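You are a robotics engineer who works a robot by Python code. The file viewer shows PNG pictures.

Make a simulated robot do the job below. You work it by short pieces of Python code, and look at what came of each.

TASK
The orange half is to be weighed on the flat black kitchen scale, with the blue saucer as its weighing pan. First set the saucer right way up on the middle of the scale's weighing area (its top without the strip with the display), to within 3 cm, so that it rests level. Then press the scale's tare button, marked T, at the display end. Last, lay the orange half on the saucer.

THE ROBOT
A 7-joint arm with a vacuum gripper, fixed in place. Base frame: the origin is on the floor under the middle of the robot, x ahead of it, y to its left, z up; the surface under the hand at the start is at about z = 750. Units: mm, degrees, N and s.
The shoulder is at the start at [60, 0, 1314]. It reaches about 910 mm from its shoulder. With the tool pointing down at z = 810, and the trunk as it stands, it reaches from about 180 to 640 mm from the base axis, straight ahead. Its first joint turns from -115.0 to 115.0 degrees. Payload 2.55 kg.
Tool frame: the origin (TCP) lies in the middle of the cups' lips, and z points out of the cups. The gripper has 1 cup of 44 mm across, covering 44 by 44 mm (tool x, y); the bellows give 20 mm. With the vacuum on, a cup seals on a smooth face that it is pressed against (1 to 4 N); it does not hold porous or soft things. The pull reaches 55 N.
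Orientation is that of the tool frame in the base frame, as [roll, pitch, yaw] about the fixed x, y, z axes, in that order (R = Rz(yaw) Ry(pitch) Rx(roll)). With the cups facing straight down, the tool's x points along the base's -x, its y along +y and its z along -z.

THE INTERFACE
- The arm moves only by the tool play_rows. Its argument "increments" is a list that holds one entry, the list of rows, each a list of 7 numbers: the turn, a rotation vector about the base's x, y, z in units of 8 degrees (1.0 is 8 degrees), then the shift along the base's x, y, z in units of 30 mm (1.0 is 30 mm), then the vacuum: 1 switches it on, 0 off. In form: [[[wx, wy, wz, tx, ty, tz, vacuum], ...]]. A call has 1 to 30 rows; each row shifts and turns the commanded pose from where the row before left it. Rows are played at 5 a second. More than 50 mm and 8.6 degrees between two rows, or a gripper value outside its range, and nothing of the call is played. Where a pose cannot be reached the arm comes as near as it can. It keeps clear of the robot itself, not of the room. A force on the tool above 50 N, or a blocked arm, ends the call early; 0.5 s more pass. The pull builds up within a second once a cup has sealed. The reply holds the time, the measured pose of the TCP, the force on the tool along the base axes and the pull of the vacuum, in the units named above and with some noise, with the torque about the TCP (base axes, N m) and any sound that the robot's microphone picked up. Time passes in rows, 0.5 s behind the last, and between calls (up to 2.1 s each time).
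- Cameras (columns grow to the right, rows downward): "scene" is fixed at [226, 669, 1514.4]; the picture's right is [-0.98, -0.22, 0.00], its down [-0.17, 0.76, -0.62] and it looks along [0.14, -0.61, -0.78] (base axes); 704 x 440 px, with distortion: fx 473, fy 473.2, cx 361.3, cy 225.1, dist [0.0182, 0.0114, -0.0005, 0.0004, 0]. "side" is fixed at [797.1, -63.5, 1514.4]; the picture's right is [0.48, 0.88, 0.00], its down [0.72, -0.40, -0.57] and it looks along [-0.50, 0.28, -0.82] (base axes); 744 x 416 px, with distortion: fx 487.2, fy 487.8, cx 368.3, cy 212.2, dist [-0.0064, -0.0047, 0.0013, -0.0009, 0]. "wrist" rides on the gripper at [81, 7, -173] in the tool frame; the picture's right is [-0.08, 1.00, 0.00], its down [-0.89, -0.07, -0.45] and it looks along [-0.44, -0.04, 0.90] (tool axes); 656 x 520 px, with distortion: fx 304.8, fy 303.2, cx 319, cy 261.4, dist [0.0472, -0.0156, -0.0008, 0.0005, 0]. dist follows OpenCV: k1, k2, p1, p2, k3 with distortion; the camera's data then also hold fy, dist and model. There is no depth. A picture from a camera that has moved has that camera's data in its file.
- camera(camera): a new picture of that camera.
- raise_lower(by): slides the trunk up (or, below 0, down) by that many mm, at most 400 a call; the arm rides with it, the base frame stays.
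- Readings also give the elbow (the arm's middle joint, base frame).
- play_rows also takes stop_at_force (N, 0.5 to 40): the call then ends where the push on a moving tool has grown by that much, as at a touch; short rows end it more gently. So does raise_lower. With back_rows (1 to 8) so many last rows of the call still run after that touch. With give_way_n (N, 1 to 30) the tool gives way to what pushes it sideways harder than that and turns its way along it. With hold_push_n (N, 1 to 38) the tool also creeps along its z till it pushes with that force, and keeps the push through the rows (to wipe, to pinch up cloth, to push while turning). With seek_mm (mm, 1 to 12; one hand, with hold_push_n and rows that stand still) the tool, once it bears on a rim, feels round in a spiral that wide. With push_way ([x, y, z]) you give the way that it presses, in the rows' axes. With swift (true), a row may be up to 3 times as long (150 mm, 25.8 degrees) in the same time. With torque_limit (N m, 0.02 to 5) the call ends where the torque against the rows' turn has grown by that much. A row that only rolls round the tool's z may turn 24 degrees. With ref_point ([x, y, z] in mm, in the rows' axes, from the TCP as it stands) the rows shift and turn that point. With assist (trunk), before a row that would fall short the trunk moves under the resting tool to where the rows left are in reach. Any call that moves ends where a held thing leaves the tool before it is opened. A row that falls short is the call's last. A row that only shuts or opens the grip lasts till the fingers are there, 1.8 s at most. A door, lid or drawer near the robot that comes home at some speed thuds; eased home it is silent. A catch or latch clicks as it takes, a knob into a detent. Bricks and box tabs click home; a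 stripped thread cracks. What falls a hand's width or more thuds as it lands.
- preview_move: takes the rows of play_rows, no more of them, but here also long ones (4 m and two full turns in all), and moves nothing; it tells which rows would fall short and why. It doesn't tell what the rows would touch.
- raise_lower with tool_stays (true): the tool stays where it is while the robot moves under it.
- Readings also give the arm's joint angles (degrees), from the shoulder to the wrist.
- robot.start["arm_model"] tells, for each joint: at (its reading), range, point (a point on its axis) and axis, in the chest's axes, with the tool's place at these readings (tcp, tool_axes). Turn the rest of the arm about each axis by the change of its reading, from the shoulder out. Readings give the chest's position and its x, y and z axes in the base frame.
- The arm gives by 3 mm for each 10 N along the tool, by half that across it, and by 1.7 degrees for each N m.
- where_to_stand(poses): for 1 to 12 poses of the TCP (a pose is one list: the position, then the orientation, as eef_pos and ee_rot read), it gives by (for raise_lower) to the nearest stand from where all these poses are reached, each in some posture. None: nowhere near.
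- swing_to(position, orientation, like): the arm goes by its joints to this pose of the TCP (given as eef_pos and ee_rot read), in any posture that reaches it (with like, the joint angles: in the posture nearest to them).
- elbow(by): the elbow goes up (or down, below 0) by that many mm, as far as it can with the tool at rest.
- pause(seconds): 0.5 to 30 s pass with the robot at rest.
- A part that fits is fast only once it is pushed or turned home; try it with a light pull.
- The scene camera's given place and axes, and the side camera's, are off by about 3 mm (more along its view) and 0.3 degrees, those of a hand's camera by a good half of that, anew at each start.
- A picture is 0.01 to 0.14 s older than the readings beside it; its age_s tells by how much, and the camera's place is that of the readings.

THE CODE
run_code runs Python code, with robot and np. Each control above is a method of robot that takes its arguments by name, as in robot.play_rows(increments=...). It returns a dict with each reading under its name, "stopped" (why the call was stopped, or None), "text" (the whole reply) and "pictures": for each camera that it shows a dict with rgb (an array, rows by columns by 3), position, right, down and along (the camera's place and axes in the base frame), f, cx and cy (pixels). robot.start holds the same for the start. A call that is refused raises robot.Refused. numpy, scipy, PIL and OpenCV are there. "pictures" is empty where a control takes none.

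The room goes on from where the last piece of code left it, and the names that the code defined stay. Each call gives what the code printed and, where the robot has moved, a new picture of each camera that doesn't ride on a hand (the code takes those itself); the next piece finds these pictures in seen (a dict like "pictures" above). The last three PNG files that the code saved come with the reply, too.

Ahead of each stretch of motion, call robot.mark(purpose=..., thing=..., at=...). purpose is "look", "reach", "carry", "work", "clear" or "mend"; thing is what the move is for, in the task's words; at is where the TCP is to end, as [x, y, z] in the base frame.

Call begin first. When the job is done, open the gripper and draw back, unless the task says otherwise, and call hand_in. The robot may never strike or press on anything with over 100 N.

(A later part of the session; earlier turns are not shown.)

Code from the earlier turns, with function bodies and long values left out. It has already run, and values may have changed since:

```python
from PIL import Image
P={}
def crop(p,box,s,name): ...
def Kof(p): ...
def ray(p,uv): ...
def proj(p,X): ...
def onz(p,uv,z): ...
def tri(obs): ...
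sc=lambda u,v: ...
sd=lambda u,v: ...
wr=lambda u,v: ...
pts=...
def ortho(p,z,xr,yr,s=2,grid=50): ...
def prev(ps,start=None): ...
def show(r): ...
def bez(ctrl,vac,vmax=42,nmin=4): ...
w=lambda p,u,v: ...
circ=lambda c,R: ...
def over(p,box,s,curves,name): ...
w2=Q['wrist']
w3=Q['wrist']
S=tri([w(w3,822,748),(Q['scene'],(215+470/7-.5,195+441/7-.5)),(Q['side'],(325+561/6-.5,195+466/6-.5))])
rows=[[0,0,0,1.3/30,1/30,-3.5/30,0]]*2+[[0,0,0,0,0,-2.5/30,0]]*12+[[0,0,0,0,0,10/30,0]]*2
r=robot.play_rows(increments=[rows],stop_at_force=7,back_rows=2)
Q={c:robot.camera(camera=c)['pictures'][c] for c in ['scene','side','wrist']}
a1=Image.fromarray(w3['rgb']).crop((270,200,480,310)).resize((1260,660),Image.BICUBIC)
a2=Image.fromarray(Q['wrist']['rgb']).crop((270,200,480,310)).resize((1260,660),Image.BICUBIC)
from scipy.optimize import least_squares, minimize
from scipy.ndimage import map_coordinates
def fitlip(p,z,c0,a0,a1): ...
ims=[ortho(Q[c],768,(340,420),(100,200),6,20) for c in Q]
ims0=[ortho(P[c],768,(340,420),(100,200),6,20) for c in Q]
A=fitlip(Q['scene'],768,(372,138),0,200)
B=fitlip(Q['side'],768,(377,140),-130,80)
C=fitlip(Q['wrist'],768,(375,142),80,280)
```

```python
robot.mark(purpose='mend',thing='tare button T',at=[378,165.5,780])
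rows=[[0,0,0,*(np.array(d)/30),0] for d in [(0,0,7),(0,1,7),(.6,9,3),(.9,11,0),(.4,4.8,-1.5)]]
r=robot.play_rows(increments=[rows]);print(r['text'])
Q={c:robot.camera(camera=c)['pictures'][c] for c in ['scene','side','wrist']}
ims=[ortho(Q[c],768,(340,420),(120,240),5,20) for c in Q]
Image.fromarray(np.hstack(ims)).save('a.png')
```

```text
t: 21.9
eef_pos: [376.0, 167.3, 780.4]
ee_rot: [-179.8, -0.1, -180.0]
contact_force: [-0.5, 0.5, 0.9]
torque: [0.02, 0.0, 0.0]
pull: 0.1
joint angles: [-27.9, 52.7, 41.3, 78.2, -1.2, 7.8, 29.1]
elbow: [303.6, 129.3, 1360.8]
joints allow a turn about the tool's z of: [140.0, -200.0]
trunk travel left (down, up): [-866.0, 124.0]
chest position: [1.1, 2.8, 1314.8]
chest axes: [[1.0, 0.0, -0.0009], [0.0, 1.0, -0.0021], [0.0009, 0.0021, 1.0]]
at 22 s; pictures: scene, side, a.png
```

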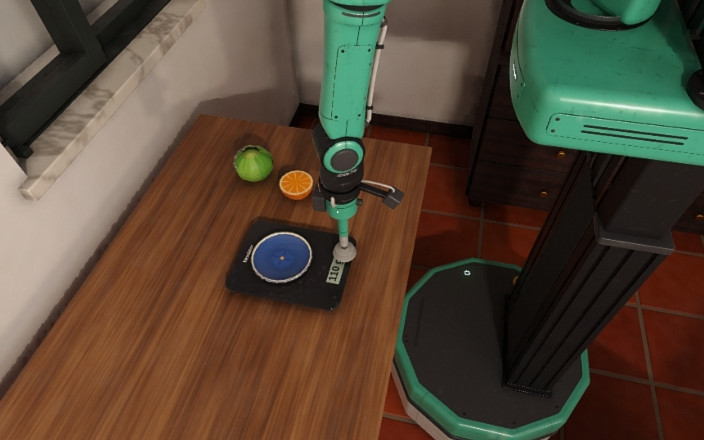

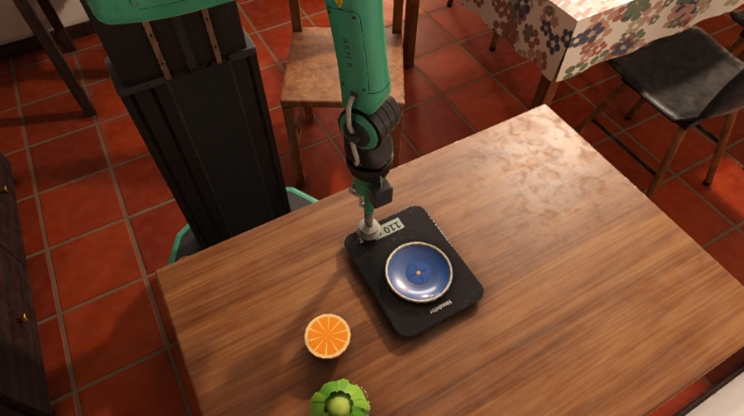

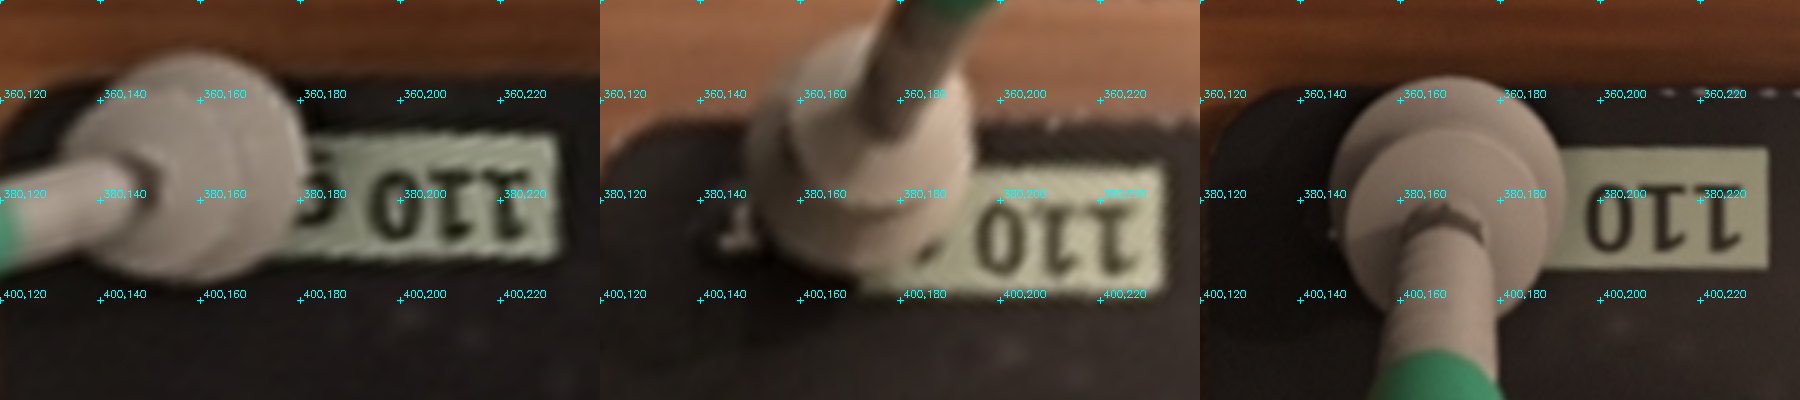

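```python
robot.mark(purpose='work',thing='tare button T',at=[379,165,747])
D=[(1.8,-1.5,-4),(.7,-.5,-4.5)]+[(0,0,-5)]*3+[(0,0,-3)]+[(0,0,-1.8)]*10+[(0,0,10),(0,0,16),(0,0,14)]
rows=[[0,0,0,*(np.array(d)/30),0] for d in D]
r=robot.play_rows(increments=[rows],stop_at_force=8,back_rows=3);print(r['text'])
Q={c:robot.camera(camera=c)['pictures'][c] for c in ['scene','side','wrist']}
crop(Q['wrist'],(0,0,656,520),2,'a.png')
```

```text
t: 25.9
eef_pos: [380.4, 165.6, 788.7]
ee_rot: [-179.9, 0.0, -180.0]
contact_force: [0.3, -0.7, -0.3]
torque: [0.02, 0.0, -0.01]
pull: 0.0
joint angles: [-27.2, 51.4, 41.2, 79.0, -0.7, 8.4, 27.9]
elbow: [308.8, 129.0, 1367.5]
joints allow a turn about the tool's z of: [140.0, -200.0]
a touch in row 12; it went on from row 17
trunk travel left (down, up): [-866.0, 124.0]
chest position: [1.0, 2.6, 1314.8]
chest axes: [[1.0, 0.0, -0.0008], [0.0, 1.0, -0.0019], [0.0008, 0.0019, 1.0]]
heard: click
at 26 s; pictures: scene, side, a.png
```

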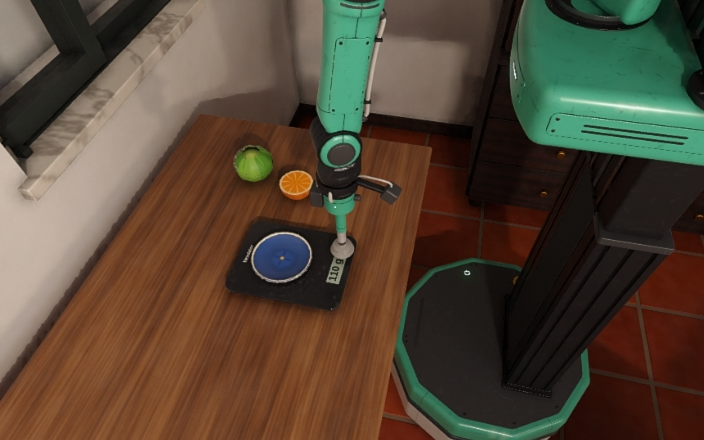

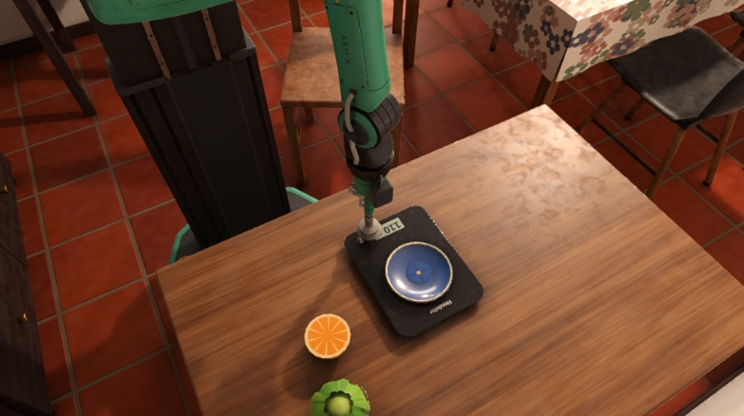

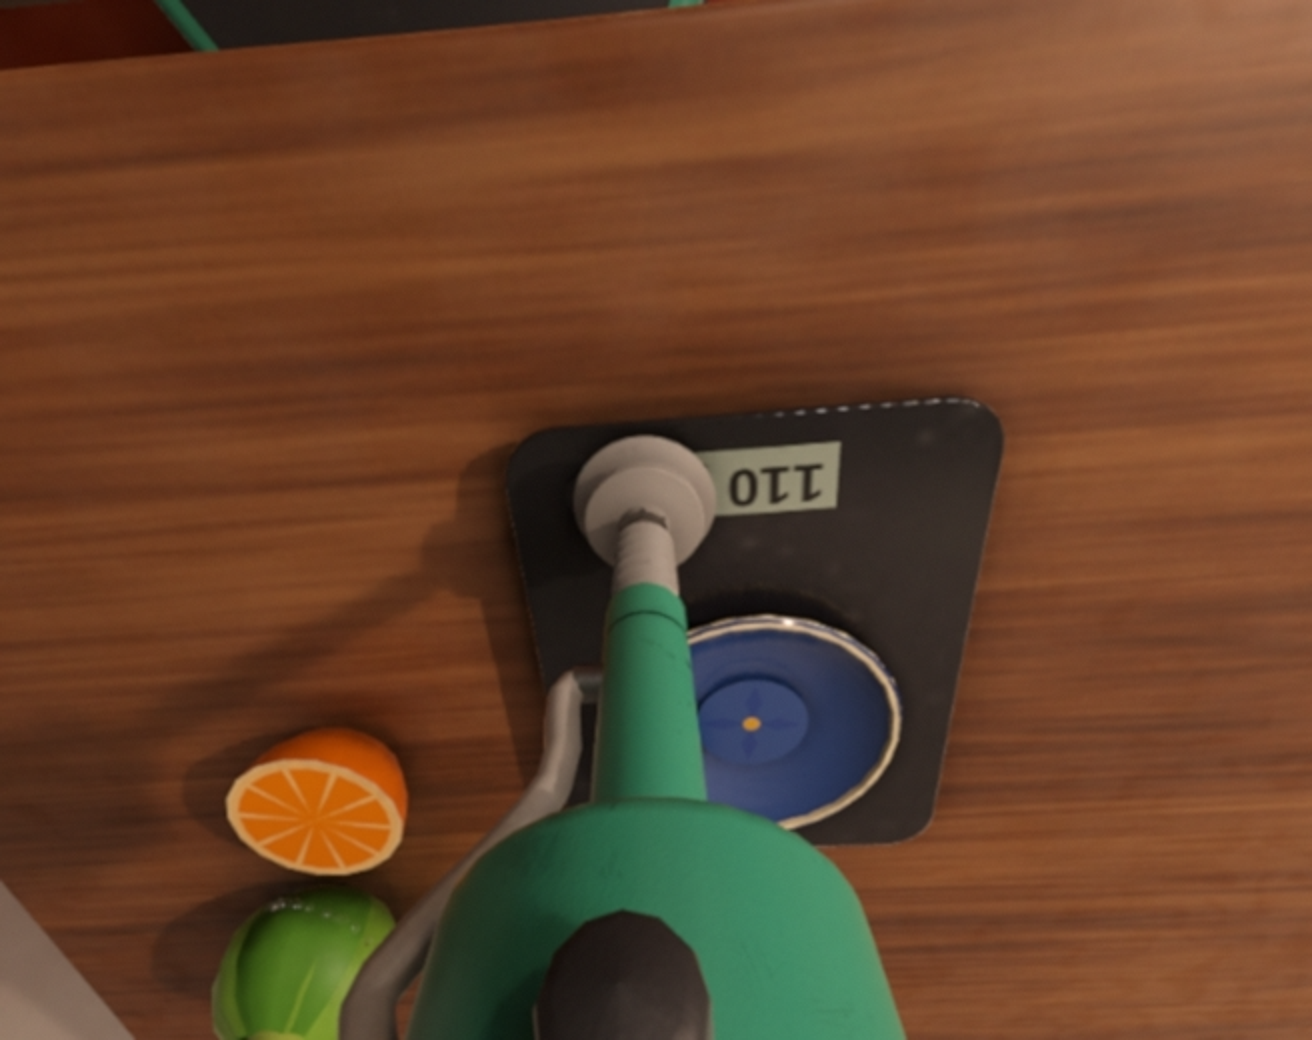

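```python
r=robot.pause(seconds=1.0);print(r['text'])
Q={c:robot.camera(camera=c)['pictures'][c] for c in ['scene','side','wrist']}
crop(Q['wrist'],(0,0,656,520),2,'a.png')
```

```text
t: 26.9
eef_pos: [380.7, 165.7, 788.5]
ee_rot: [-179.9, 0.0, -180.0]
contact_force: [0.4, 0.7, 0.2]
mean force: [0.13, 0.36, 0.19]
torque: [-0.01, 0.01, -0.02]
pull: 0.1
joint angles: [-27.2, 51.5, 41.1, 78.9, -0.7, 8.5, 27.9]
elbow: [308.8, 129.0, 1367.5]
trunk travel left (down, up): [-866.0, 124.0]
chest position: [1.1, 2.6, 1314.8]
chest axes: [[1.0, 0.0, -0.0009], [0.0, 1.0, -0.0019], [0.0009, 0.0019, 1.0]]
at 27 s; pictures: scene, side, a.png
```

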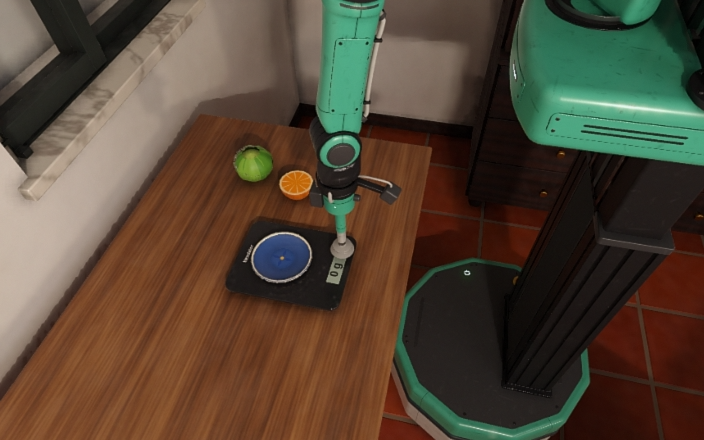

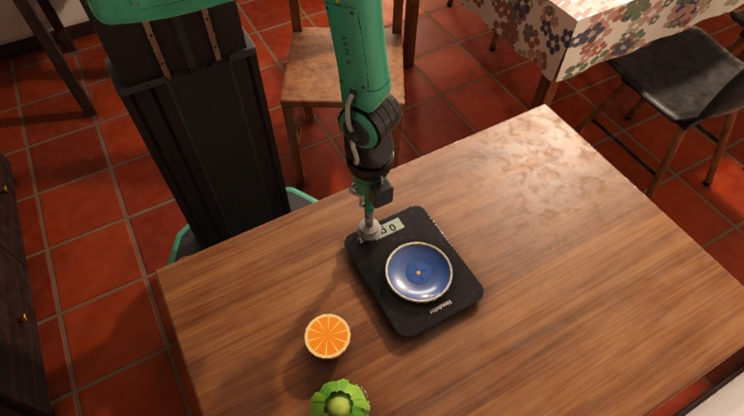

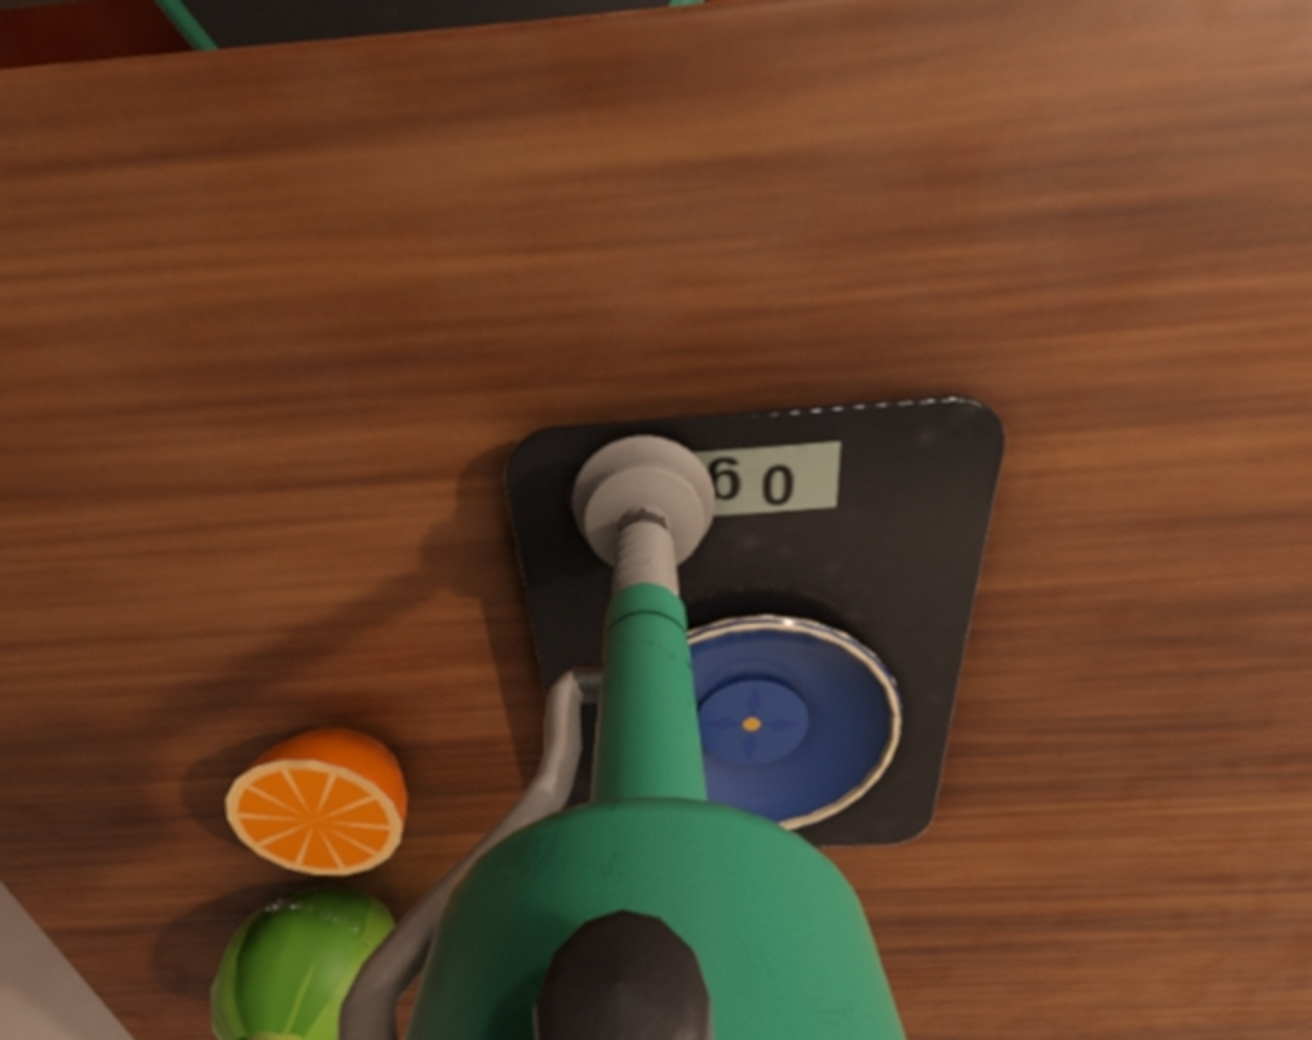

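```python
robot.mark(purpose='reach',thing='orange half',at=[519.5,14.5,780])
cur=np.array(r['eef_pos'])
rows,W=bez([cur,cur+(15,-20,45),(519.5,14.5,860),(519.5,14.5,795)],0,vmax=36)
r=robot.play_rows(increments=[rows]);show(r)
d=np.clip(np.array([519.5,14.5])-np.array(r['eef_pos'][:2]),-3,3)*0.5
rows=[[0,0,0,d[0]/30,d[1]/30,-3/30,1]]+[[0,0,0,0,0,-3/30,1]]*7
r=robot.play_rows(increments=[rows],stop_at_force=3);print(r['text'])
Q={c:robot.camera(camera=c)['pictures'][c] for c in ['scene','side','wrist']}
crop(Q['wrist'],(160,100,560,400),3,'a.png')
crop(Q['scene'],(220,120,360,240),6,'b.png')
```

```text
{'stopped': None, 't': 29.3, 'eef_pos': [517.1, 15.4, 793.4], 'ee_rot': [-179.9, -0.1, -180.0], 'contact_force': [-1.3, -0.6, 0.8], 'torque': [0.02, -0.01, 0.01], 'pull': 0.1, 'joint angles': [-1.8, 62.9, 30.3, 62.6, -0.3, 24.3, 2.1], 'chest position': [2.5, 0.8, 1313.9]}
t: 30.2
eef_pos: [517.5, 16.0, 792.4]
ee_rot: [-179.8, -0.1, -180.0]
contact_force: [-0.1, 0.8, 0.5]
torque: [0.0, -0.01, 0.03]
pull: 54.7
joint angles: [-1.8, 64.2, 29.6, 61.3, -0.5, 25.0, 2.3]
elbow: [352.6, 7.9, 1338.3]
joints allow a turn about the tool's z of: [170.0, -170.0]
trunk travel left (down, up): [-866.0, 124.0]
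chest position: [-2.3, 2.1, 1315.0]
chest axes: [[1.0, 0.0, 0.0019], [0.0, 1.0, -0.0011], [-0.0019, 0.0011, 1.0]]
stopped in row 2: the force on the tool changed by as much as was asked; the commanded pose now lies on the row's line, as far along as the tool got
at 30 s; pictures: scene, side, a.png, b.png
```

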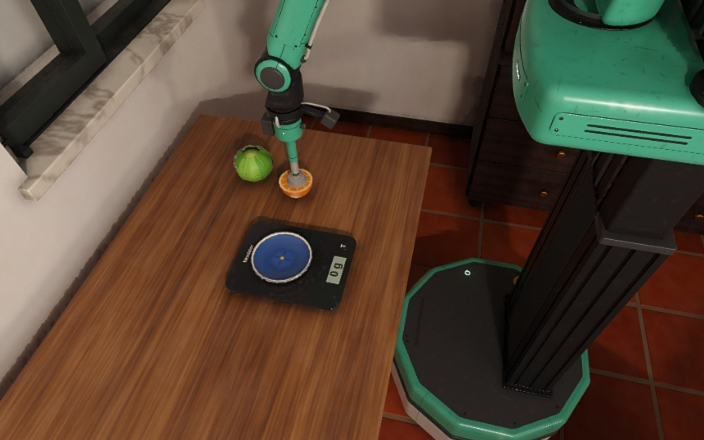

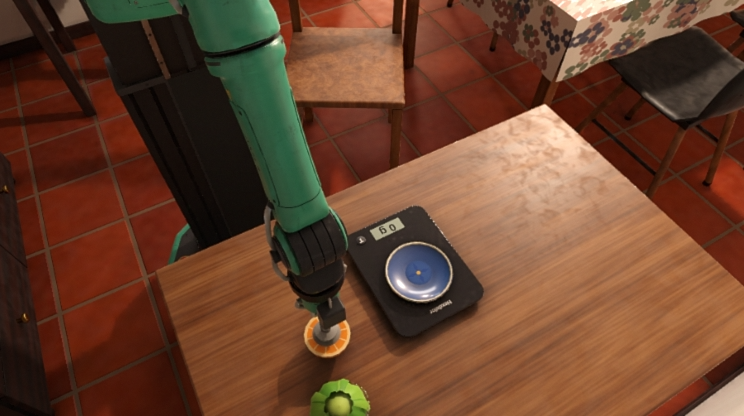

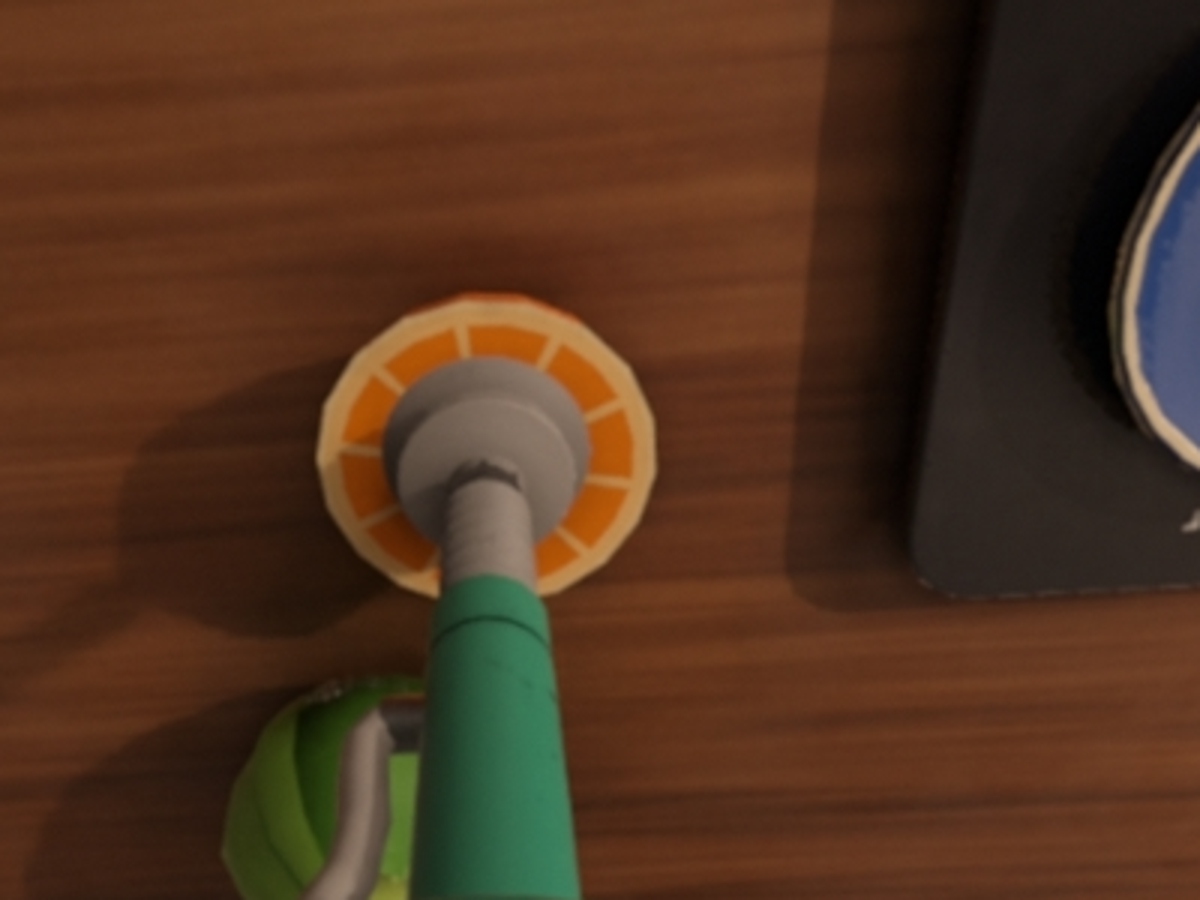

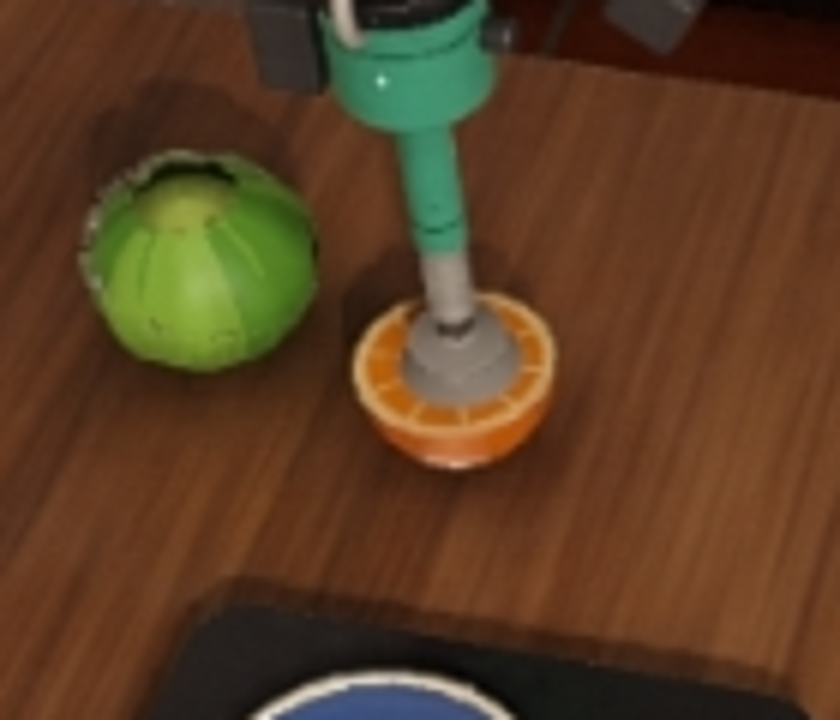

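```python
robot.mark(purpose='carry',thing='orange half',at=[489.5,201.5,805])
cur=np.array([518.3,15.5,791])
rows,W=bez([cur,(518.3,15.5,885),(489.5,201.5,890),(489.5,201.5,818)],1,vmax=34)
r=robot.play_rows(increments=[rows]);show(r)
if r['stopped'] is None and r['pull']>30:
    r=robot.play_rows(increments=[[[0,0,0,0,0,-2.5/30,1]]*11],stop_at_force=3);print(r['text'])
Q={c:robot.camera(camera=c)['pictures'][c] for c in ['scene','side','wrist']}
crop(Q['wrist'],(0,0,656,520),2,'a.png')
crop(Q['scene'],(215,195,365,320),7,'b.png')
```

```text
{'stopped': None, 't': 33.7, 'eef_pos': [492.5, 201.5, 819.4], 'ee_rot': [-180.0, -0.1, -180.0], 'contact_force': [-0.6, -0.1, -0.7], 'torque': [-0.03, -0.01, -0.01], 'pull': 54.3, 'joint angles': [-24.8, 62.1, 28.0, 61.0, 0.2, 29.1, 24.7], 'chest position': [-2.0, -0.0, 1312.9]}
t: 35.6
eef_pos: [492.5, 200.9, 807.2]
ee_rot: [180.0, -0.2, -180.0]
contact_force: [-0.1, -0.1, -0.5]
torque: [-0.01, -0.02, -0.02]
pull: 55.1
joint angles: [-24.7, 64.3, 27.8, 59.4, 0.2, 28.6, 24.6]
elbow: [331.5, 122.9, 1344.1]
joints allow a turn about the tool's z of: [140.0, -190.0]
trunk travel left (down, up): [-866.0, 124.0]
chest position: [-2.0, -0.0, 1312.9]
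chest axes: [[1.0, 0.0, 0.0021], [0.0, 1.0, -0.0006], [-0.0021, 0.0006, 1.0]]
stopped in row 7: the force on the tool changed by as much as was asked; the commanded pose now lies on the row's line, as far along as the tool got
at 36 s; pictures: scene, side, a.png, b.png
```

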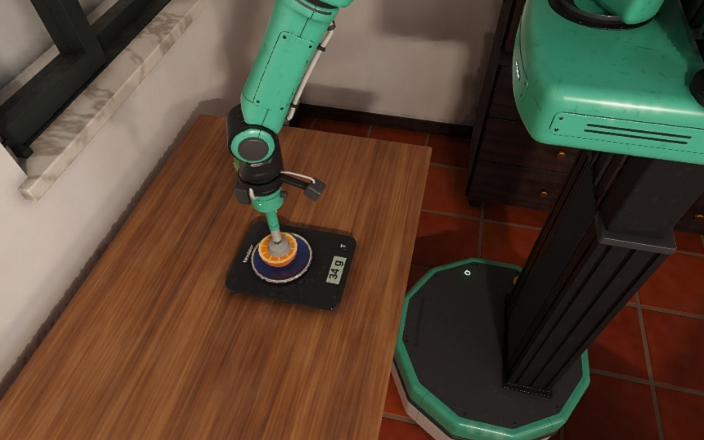

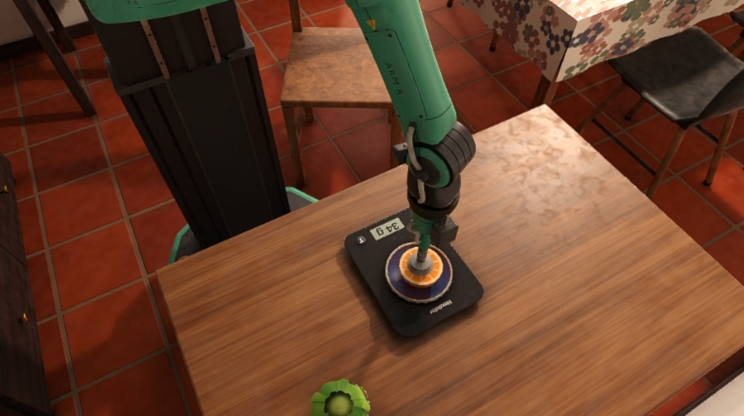

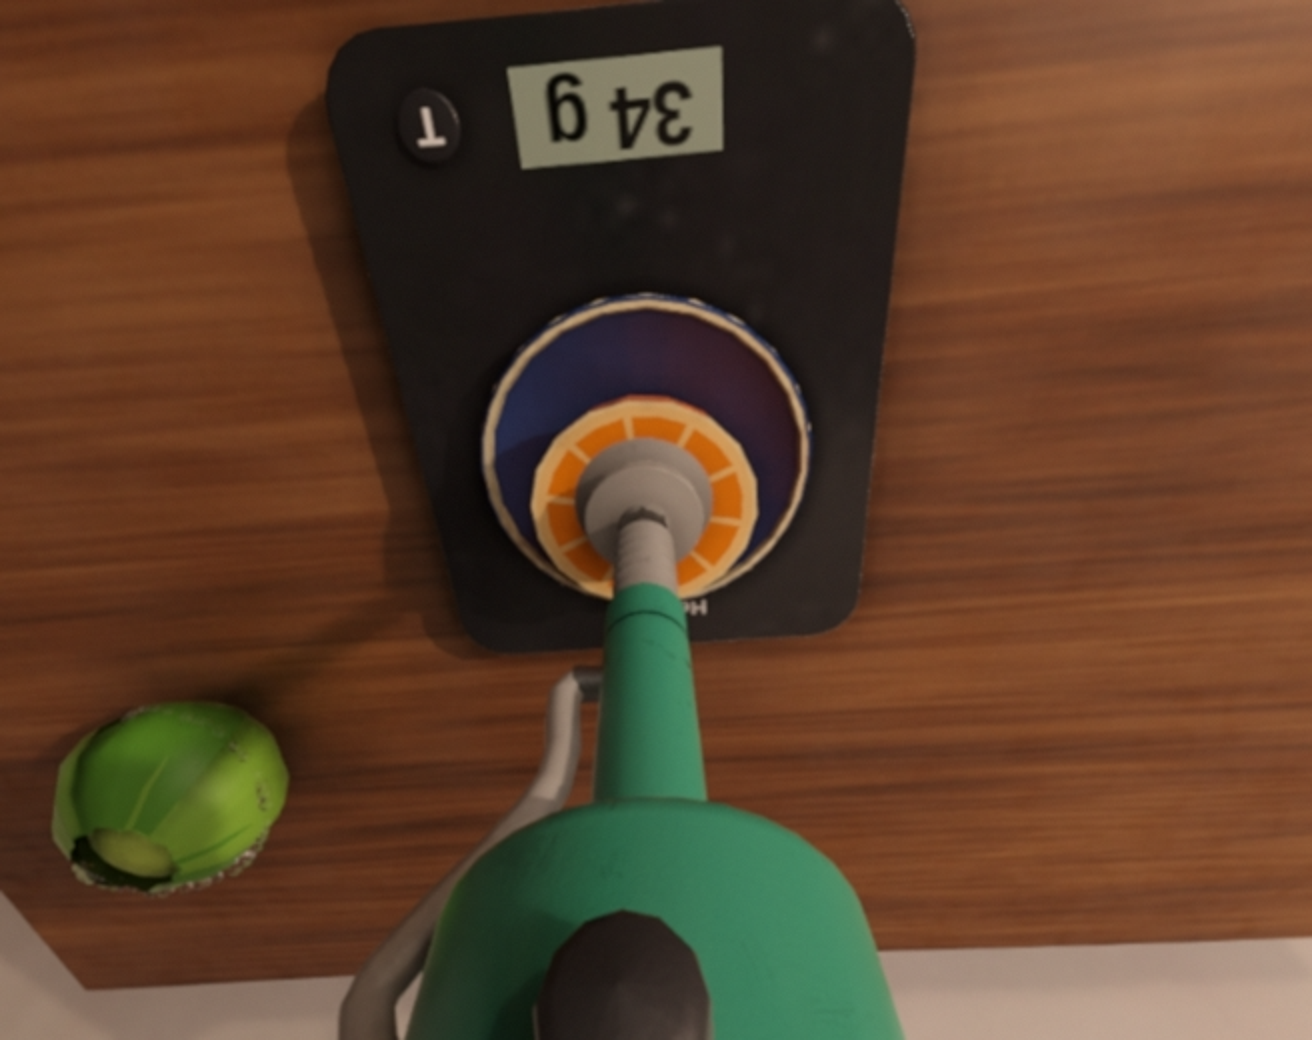

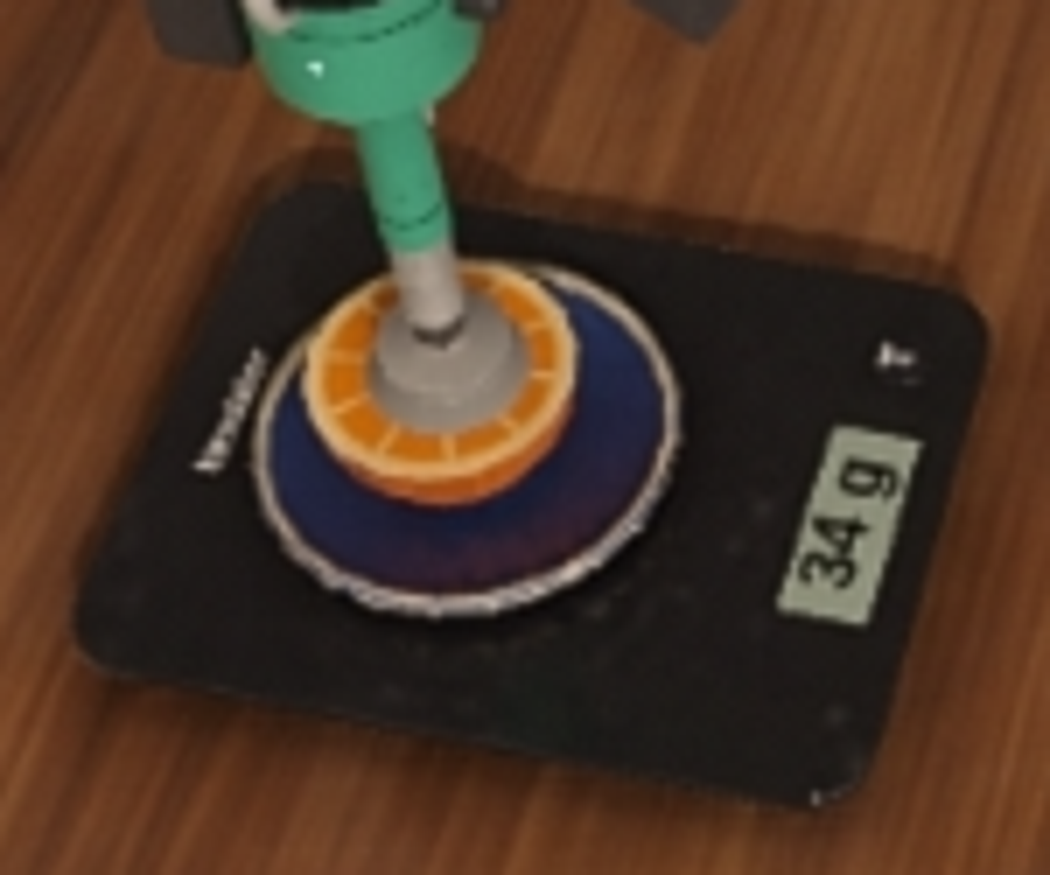

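```python
robot.mark(purpose='clear',thing='orange half',at=[462,201,960])
cur=np.array([492.5,201,807])
rows,W=bez([cur,(492.5,201,900),(462,201,960)],0,vmax=32)
r=robot.play_rows(increments=[[[0,0,0,0,0,0,0]]*2+rows]);print(r['text'])
Q={c:robot.camera(camera=c)['pictures'][c] for c in ['scene','side','wrist']}
crop(Q['wrist'],(160,60,500,340),3,'a.png')
crop(Q['scene'],(215,195,365,320),7,'b.png')
crop(Q['side'],(325,195,495,345),6,'c.png')
```

```text
t: 39.2
eef_pos: [460.9, 200.6, 960.5]
ee_rot: [-179.9, -0.2, -180.0]
contact_force: [-0.6, -0.3, 0.1]
torque: [0.01, -0.03, -0.01]
pull: 0.1
joint angles: [-26.3, 33.8, 30.7, 82.4, 0.1, 33.1, 26.2]
elbow: [280.1, 107.0, 1479.5]
joints allow a turn about the tool's z of: [140.0, -190.0]
trunk travel left (down, up): [-866.0, 124.0]
chest position: [1.8, 2.7, 1313.1]
chest axes: [[1.0, 0.0, -0.0009], [0.0, 1.0, -0.0019], [0.0009, 0.0019, 1.0]]
at 39 s; pictures: scene, side, a.png, b.png, c.png
```

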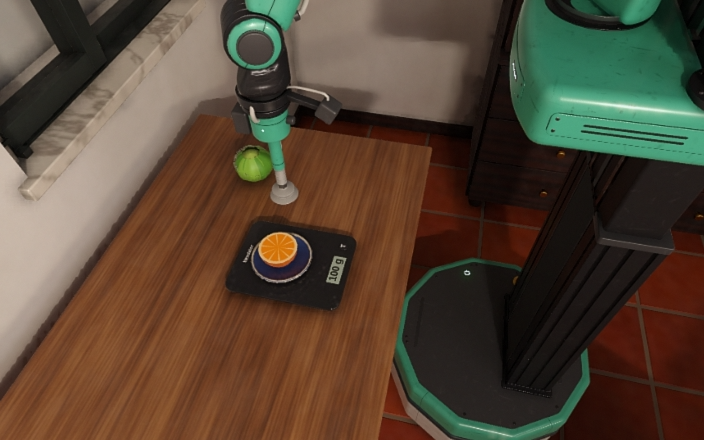

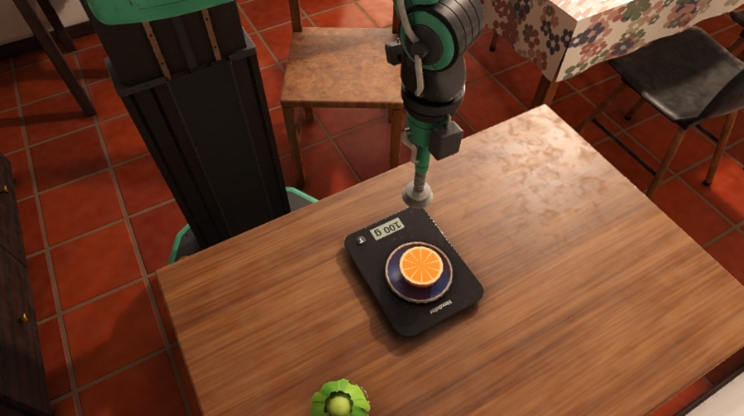

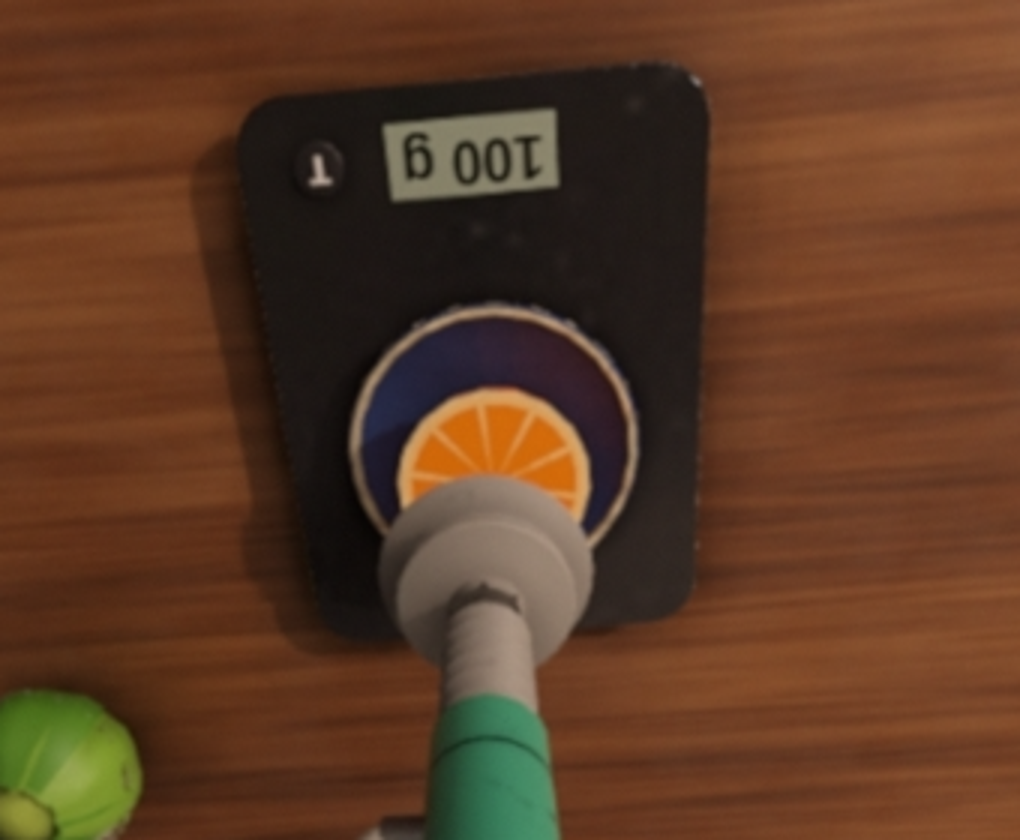

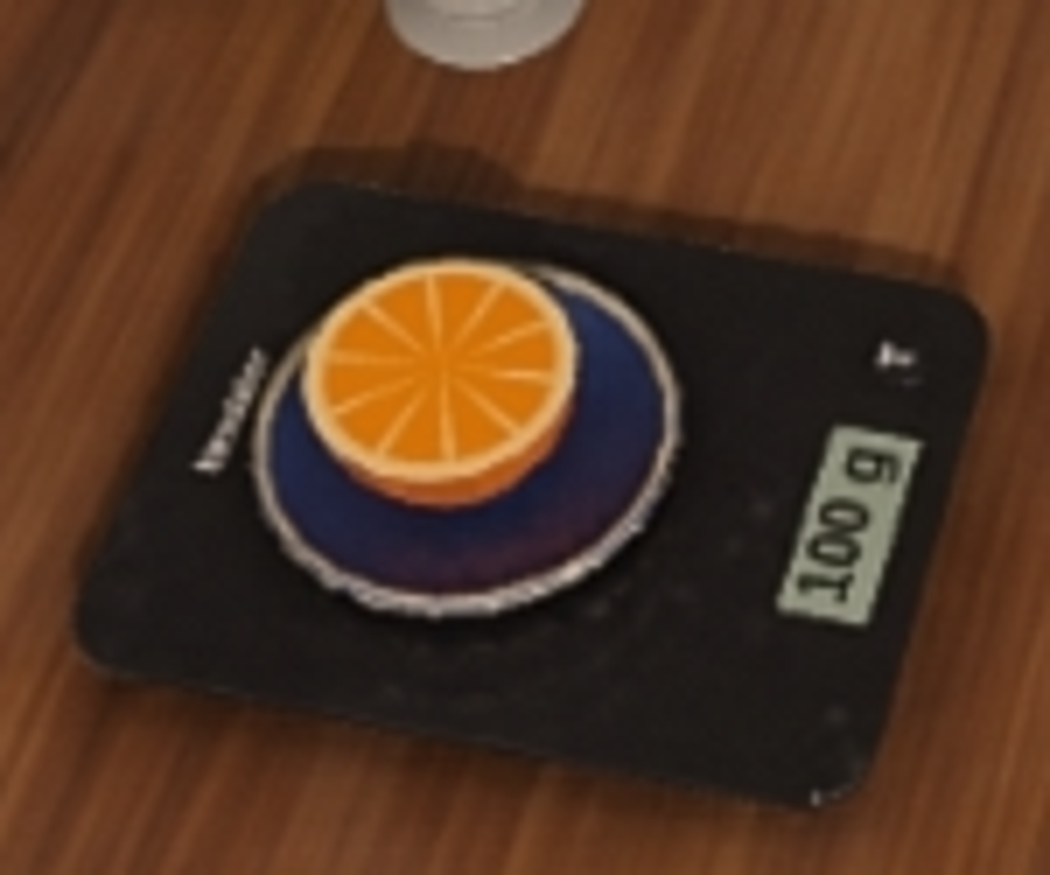

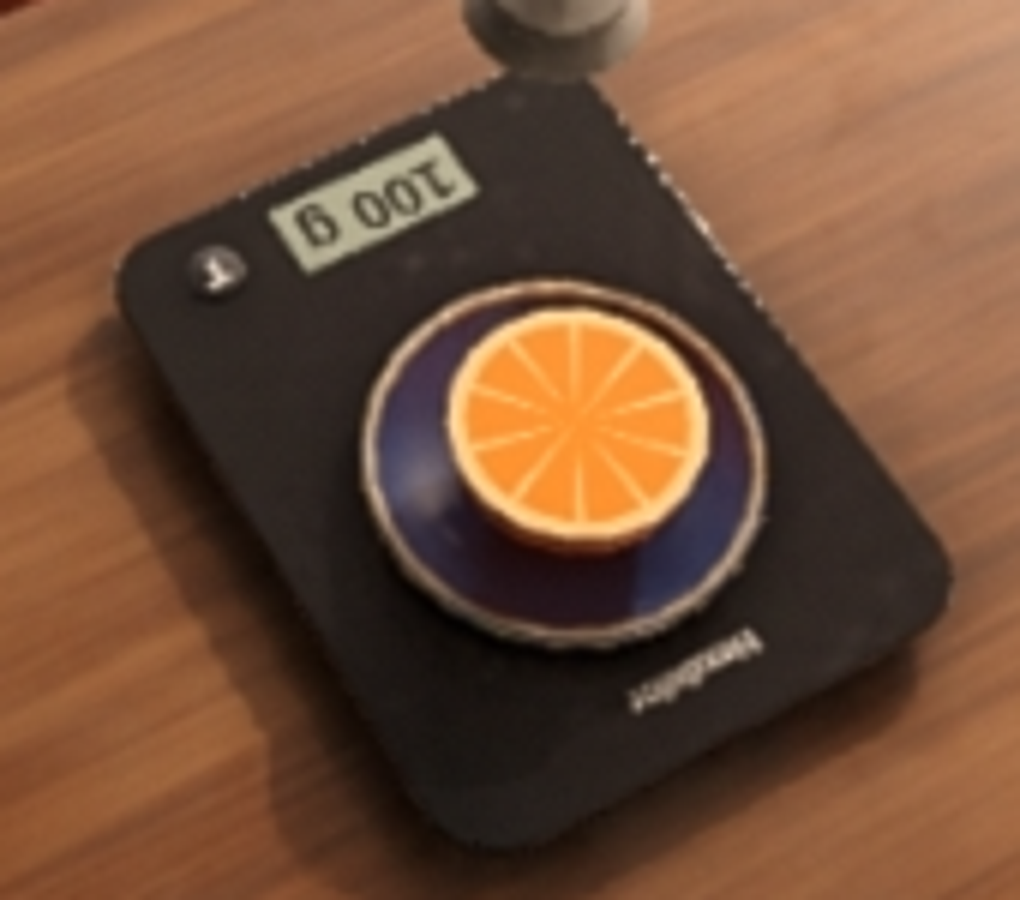

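Request:
hand_in()

```text
Handed in.
```

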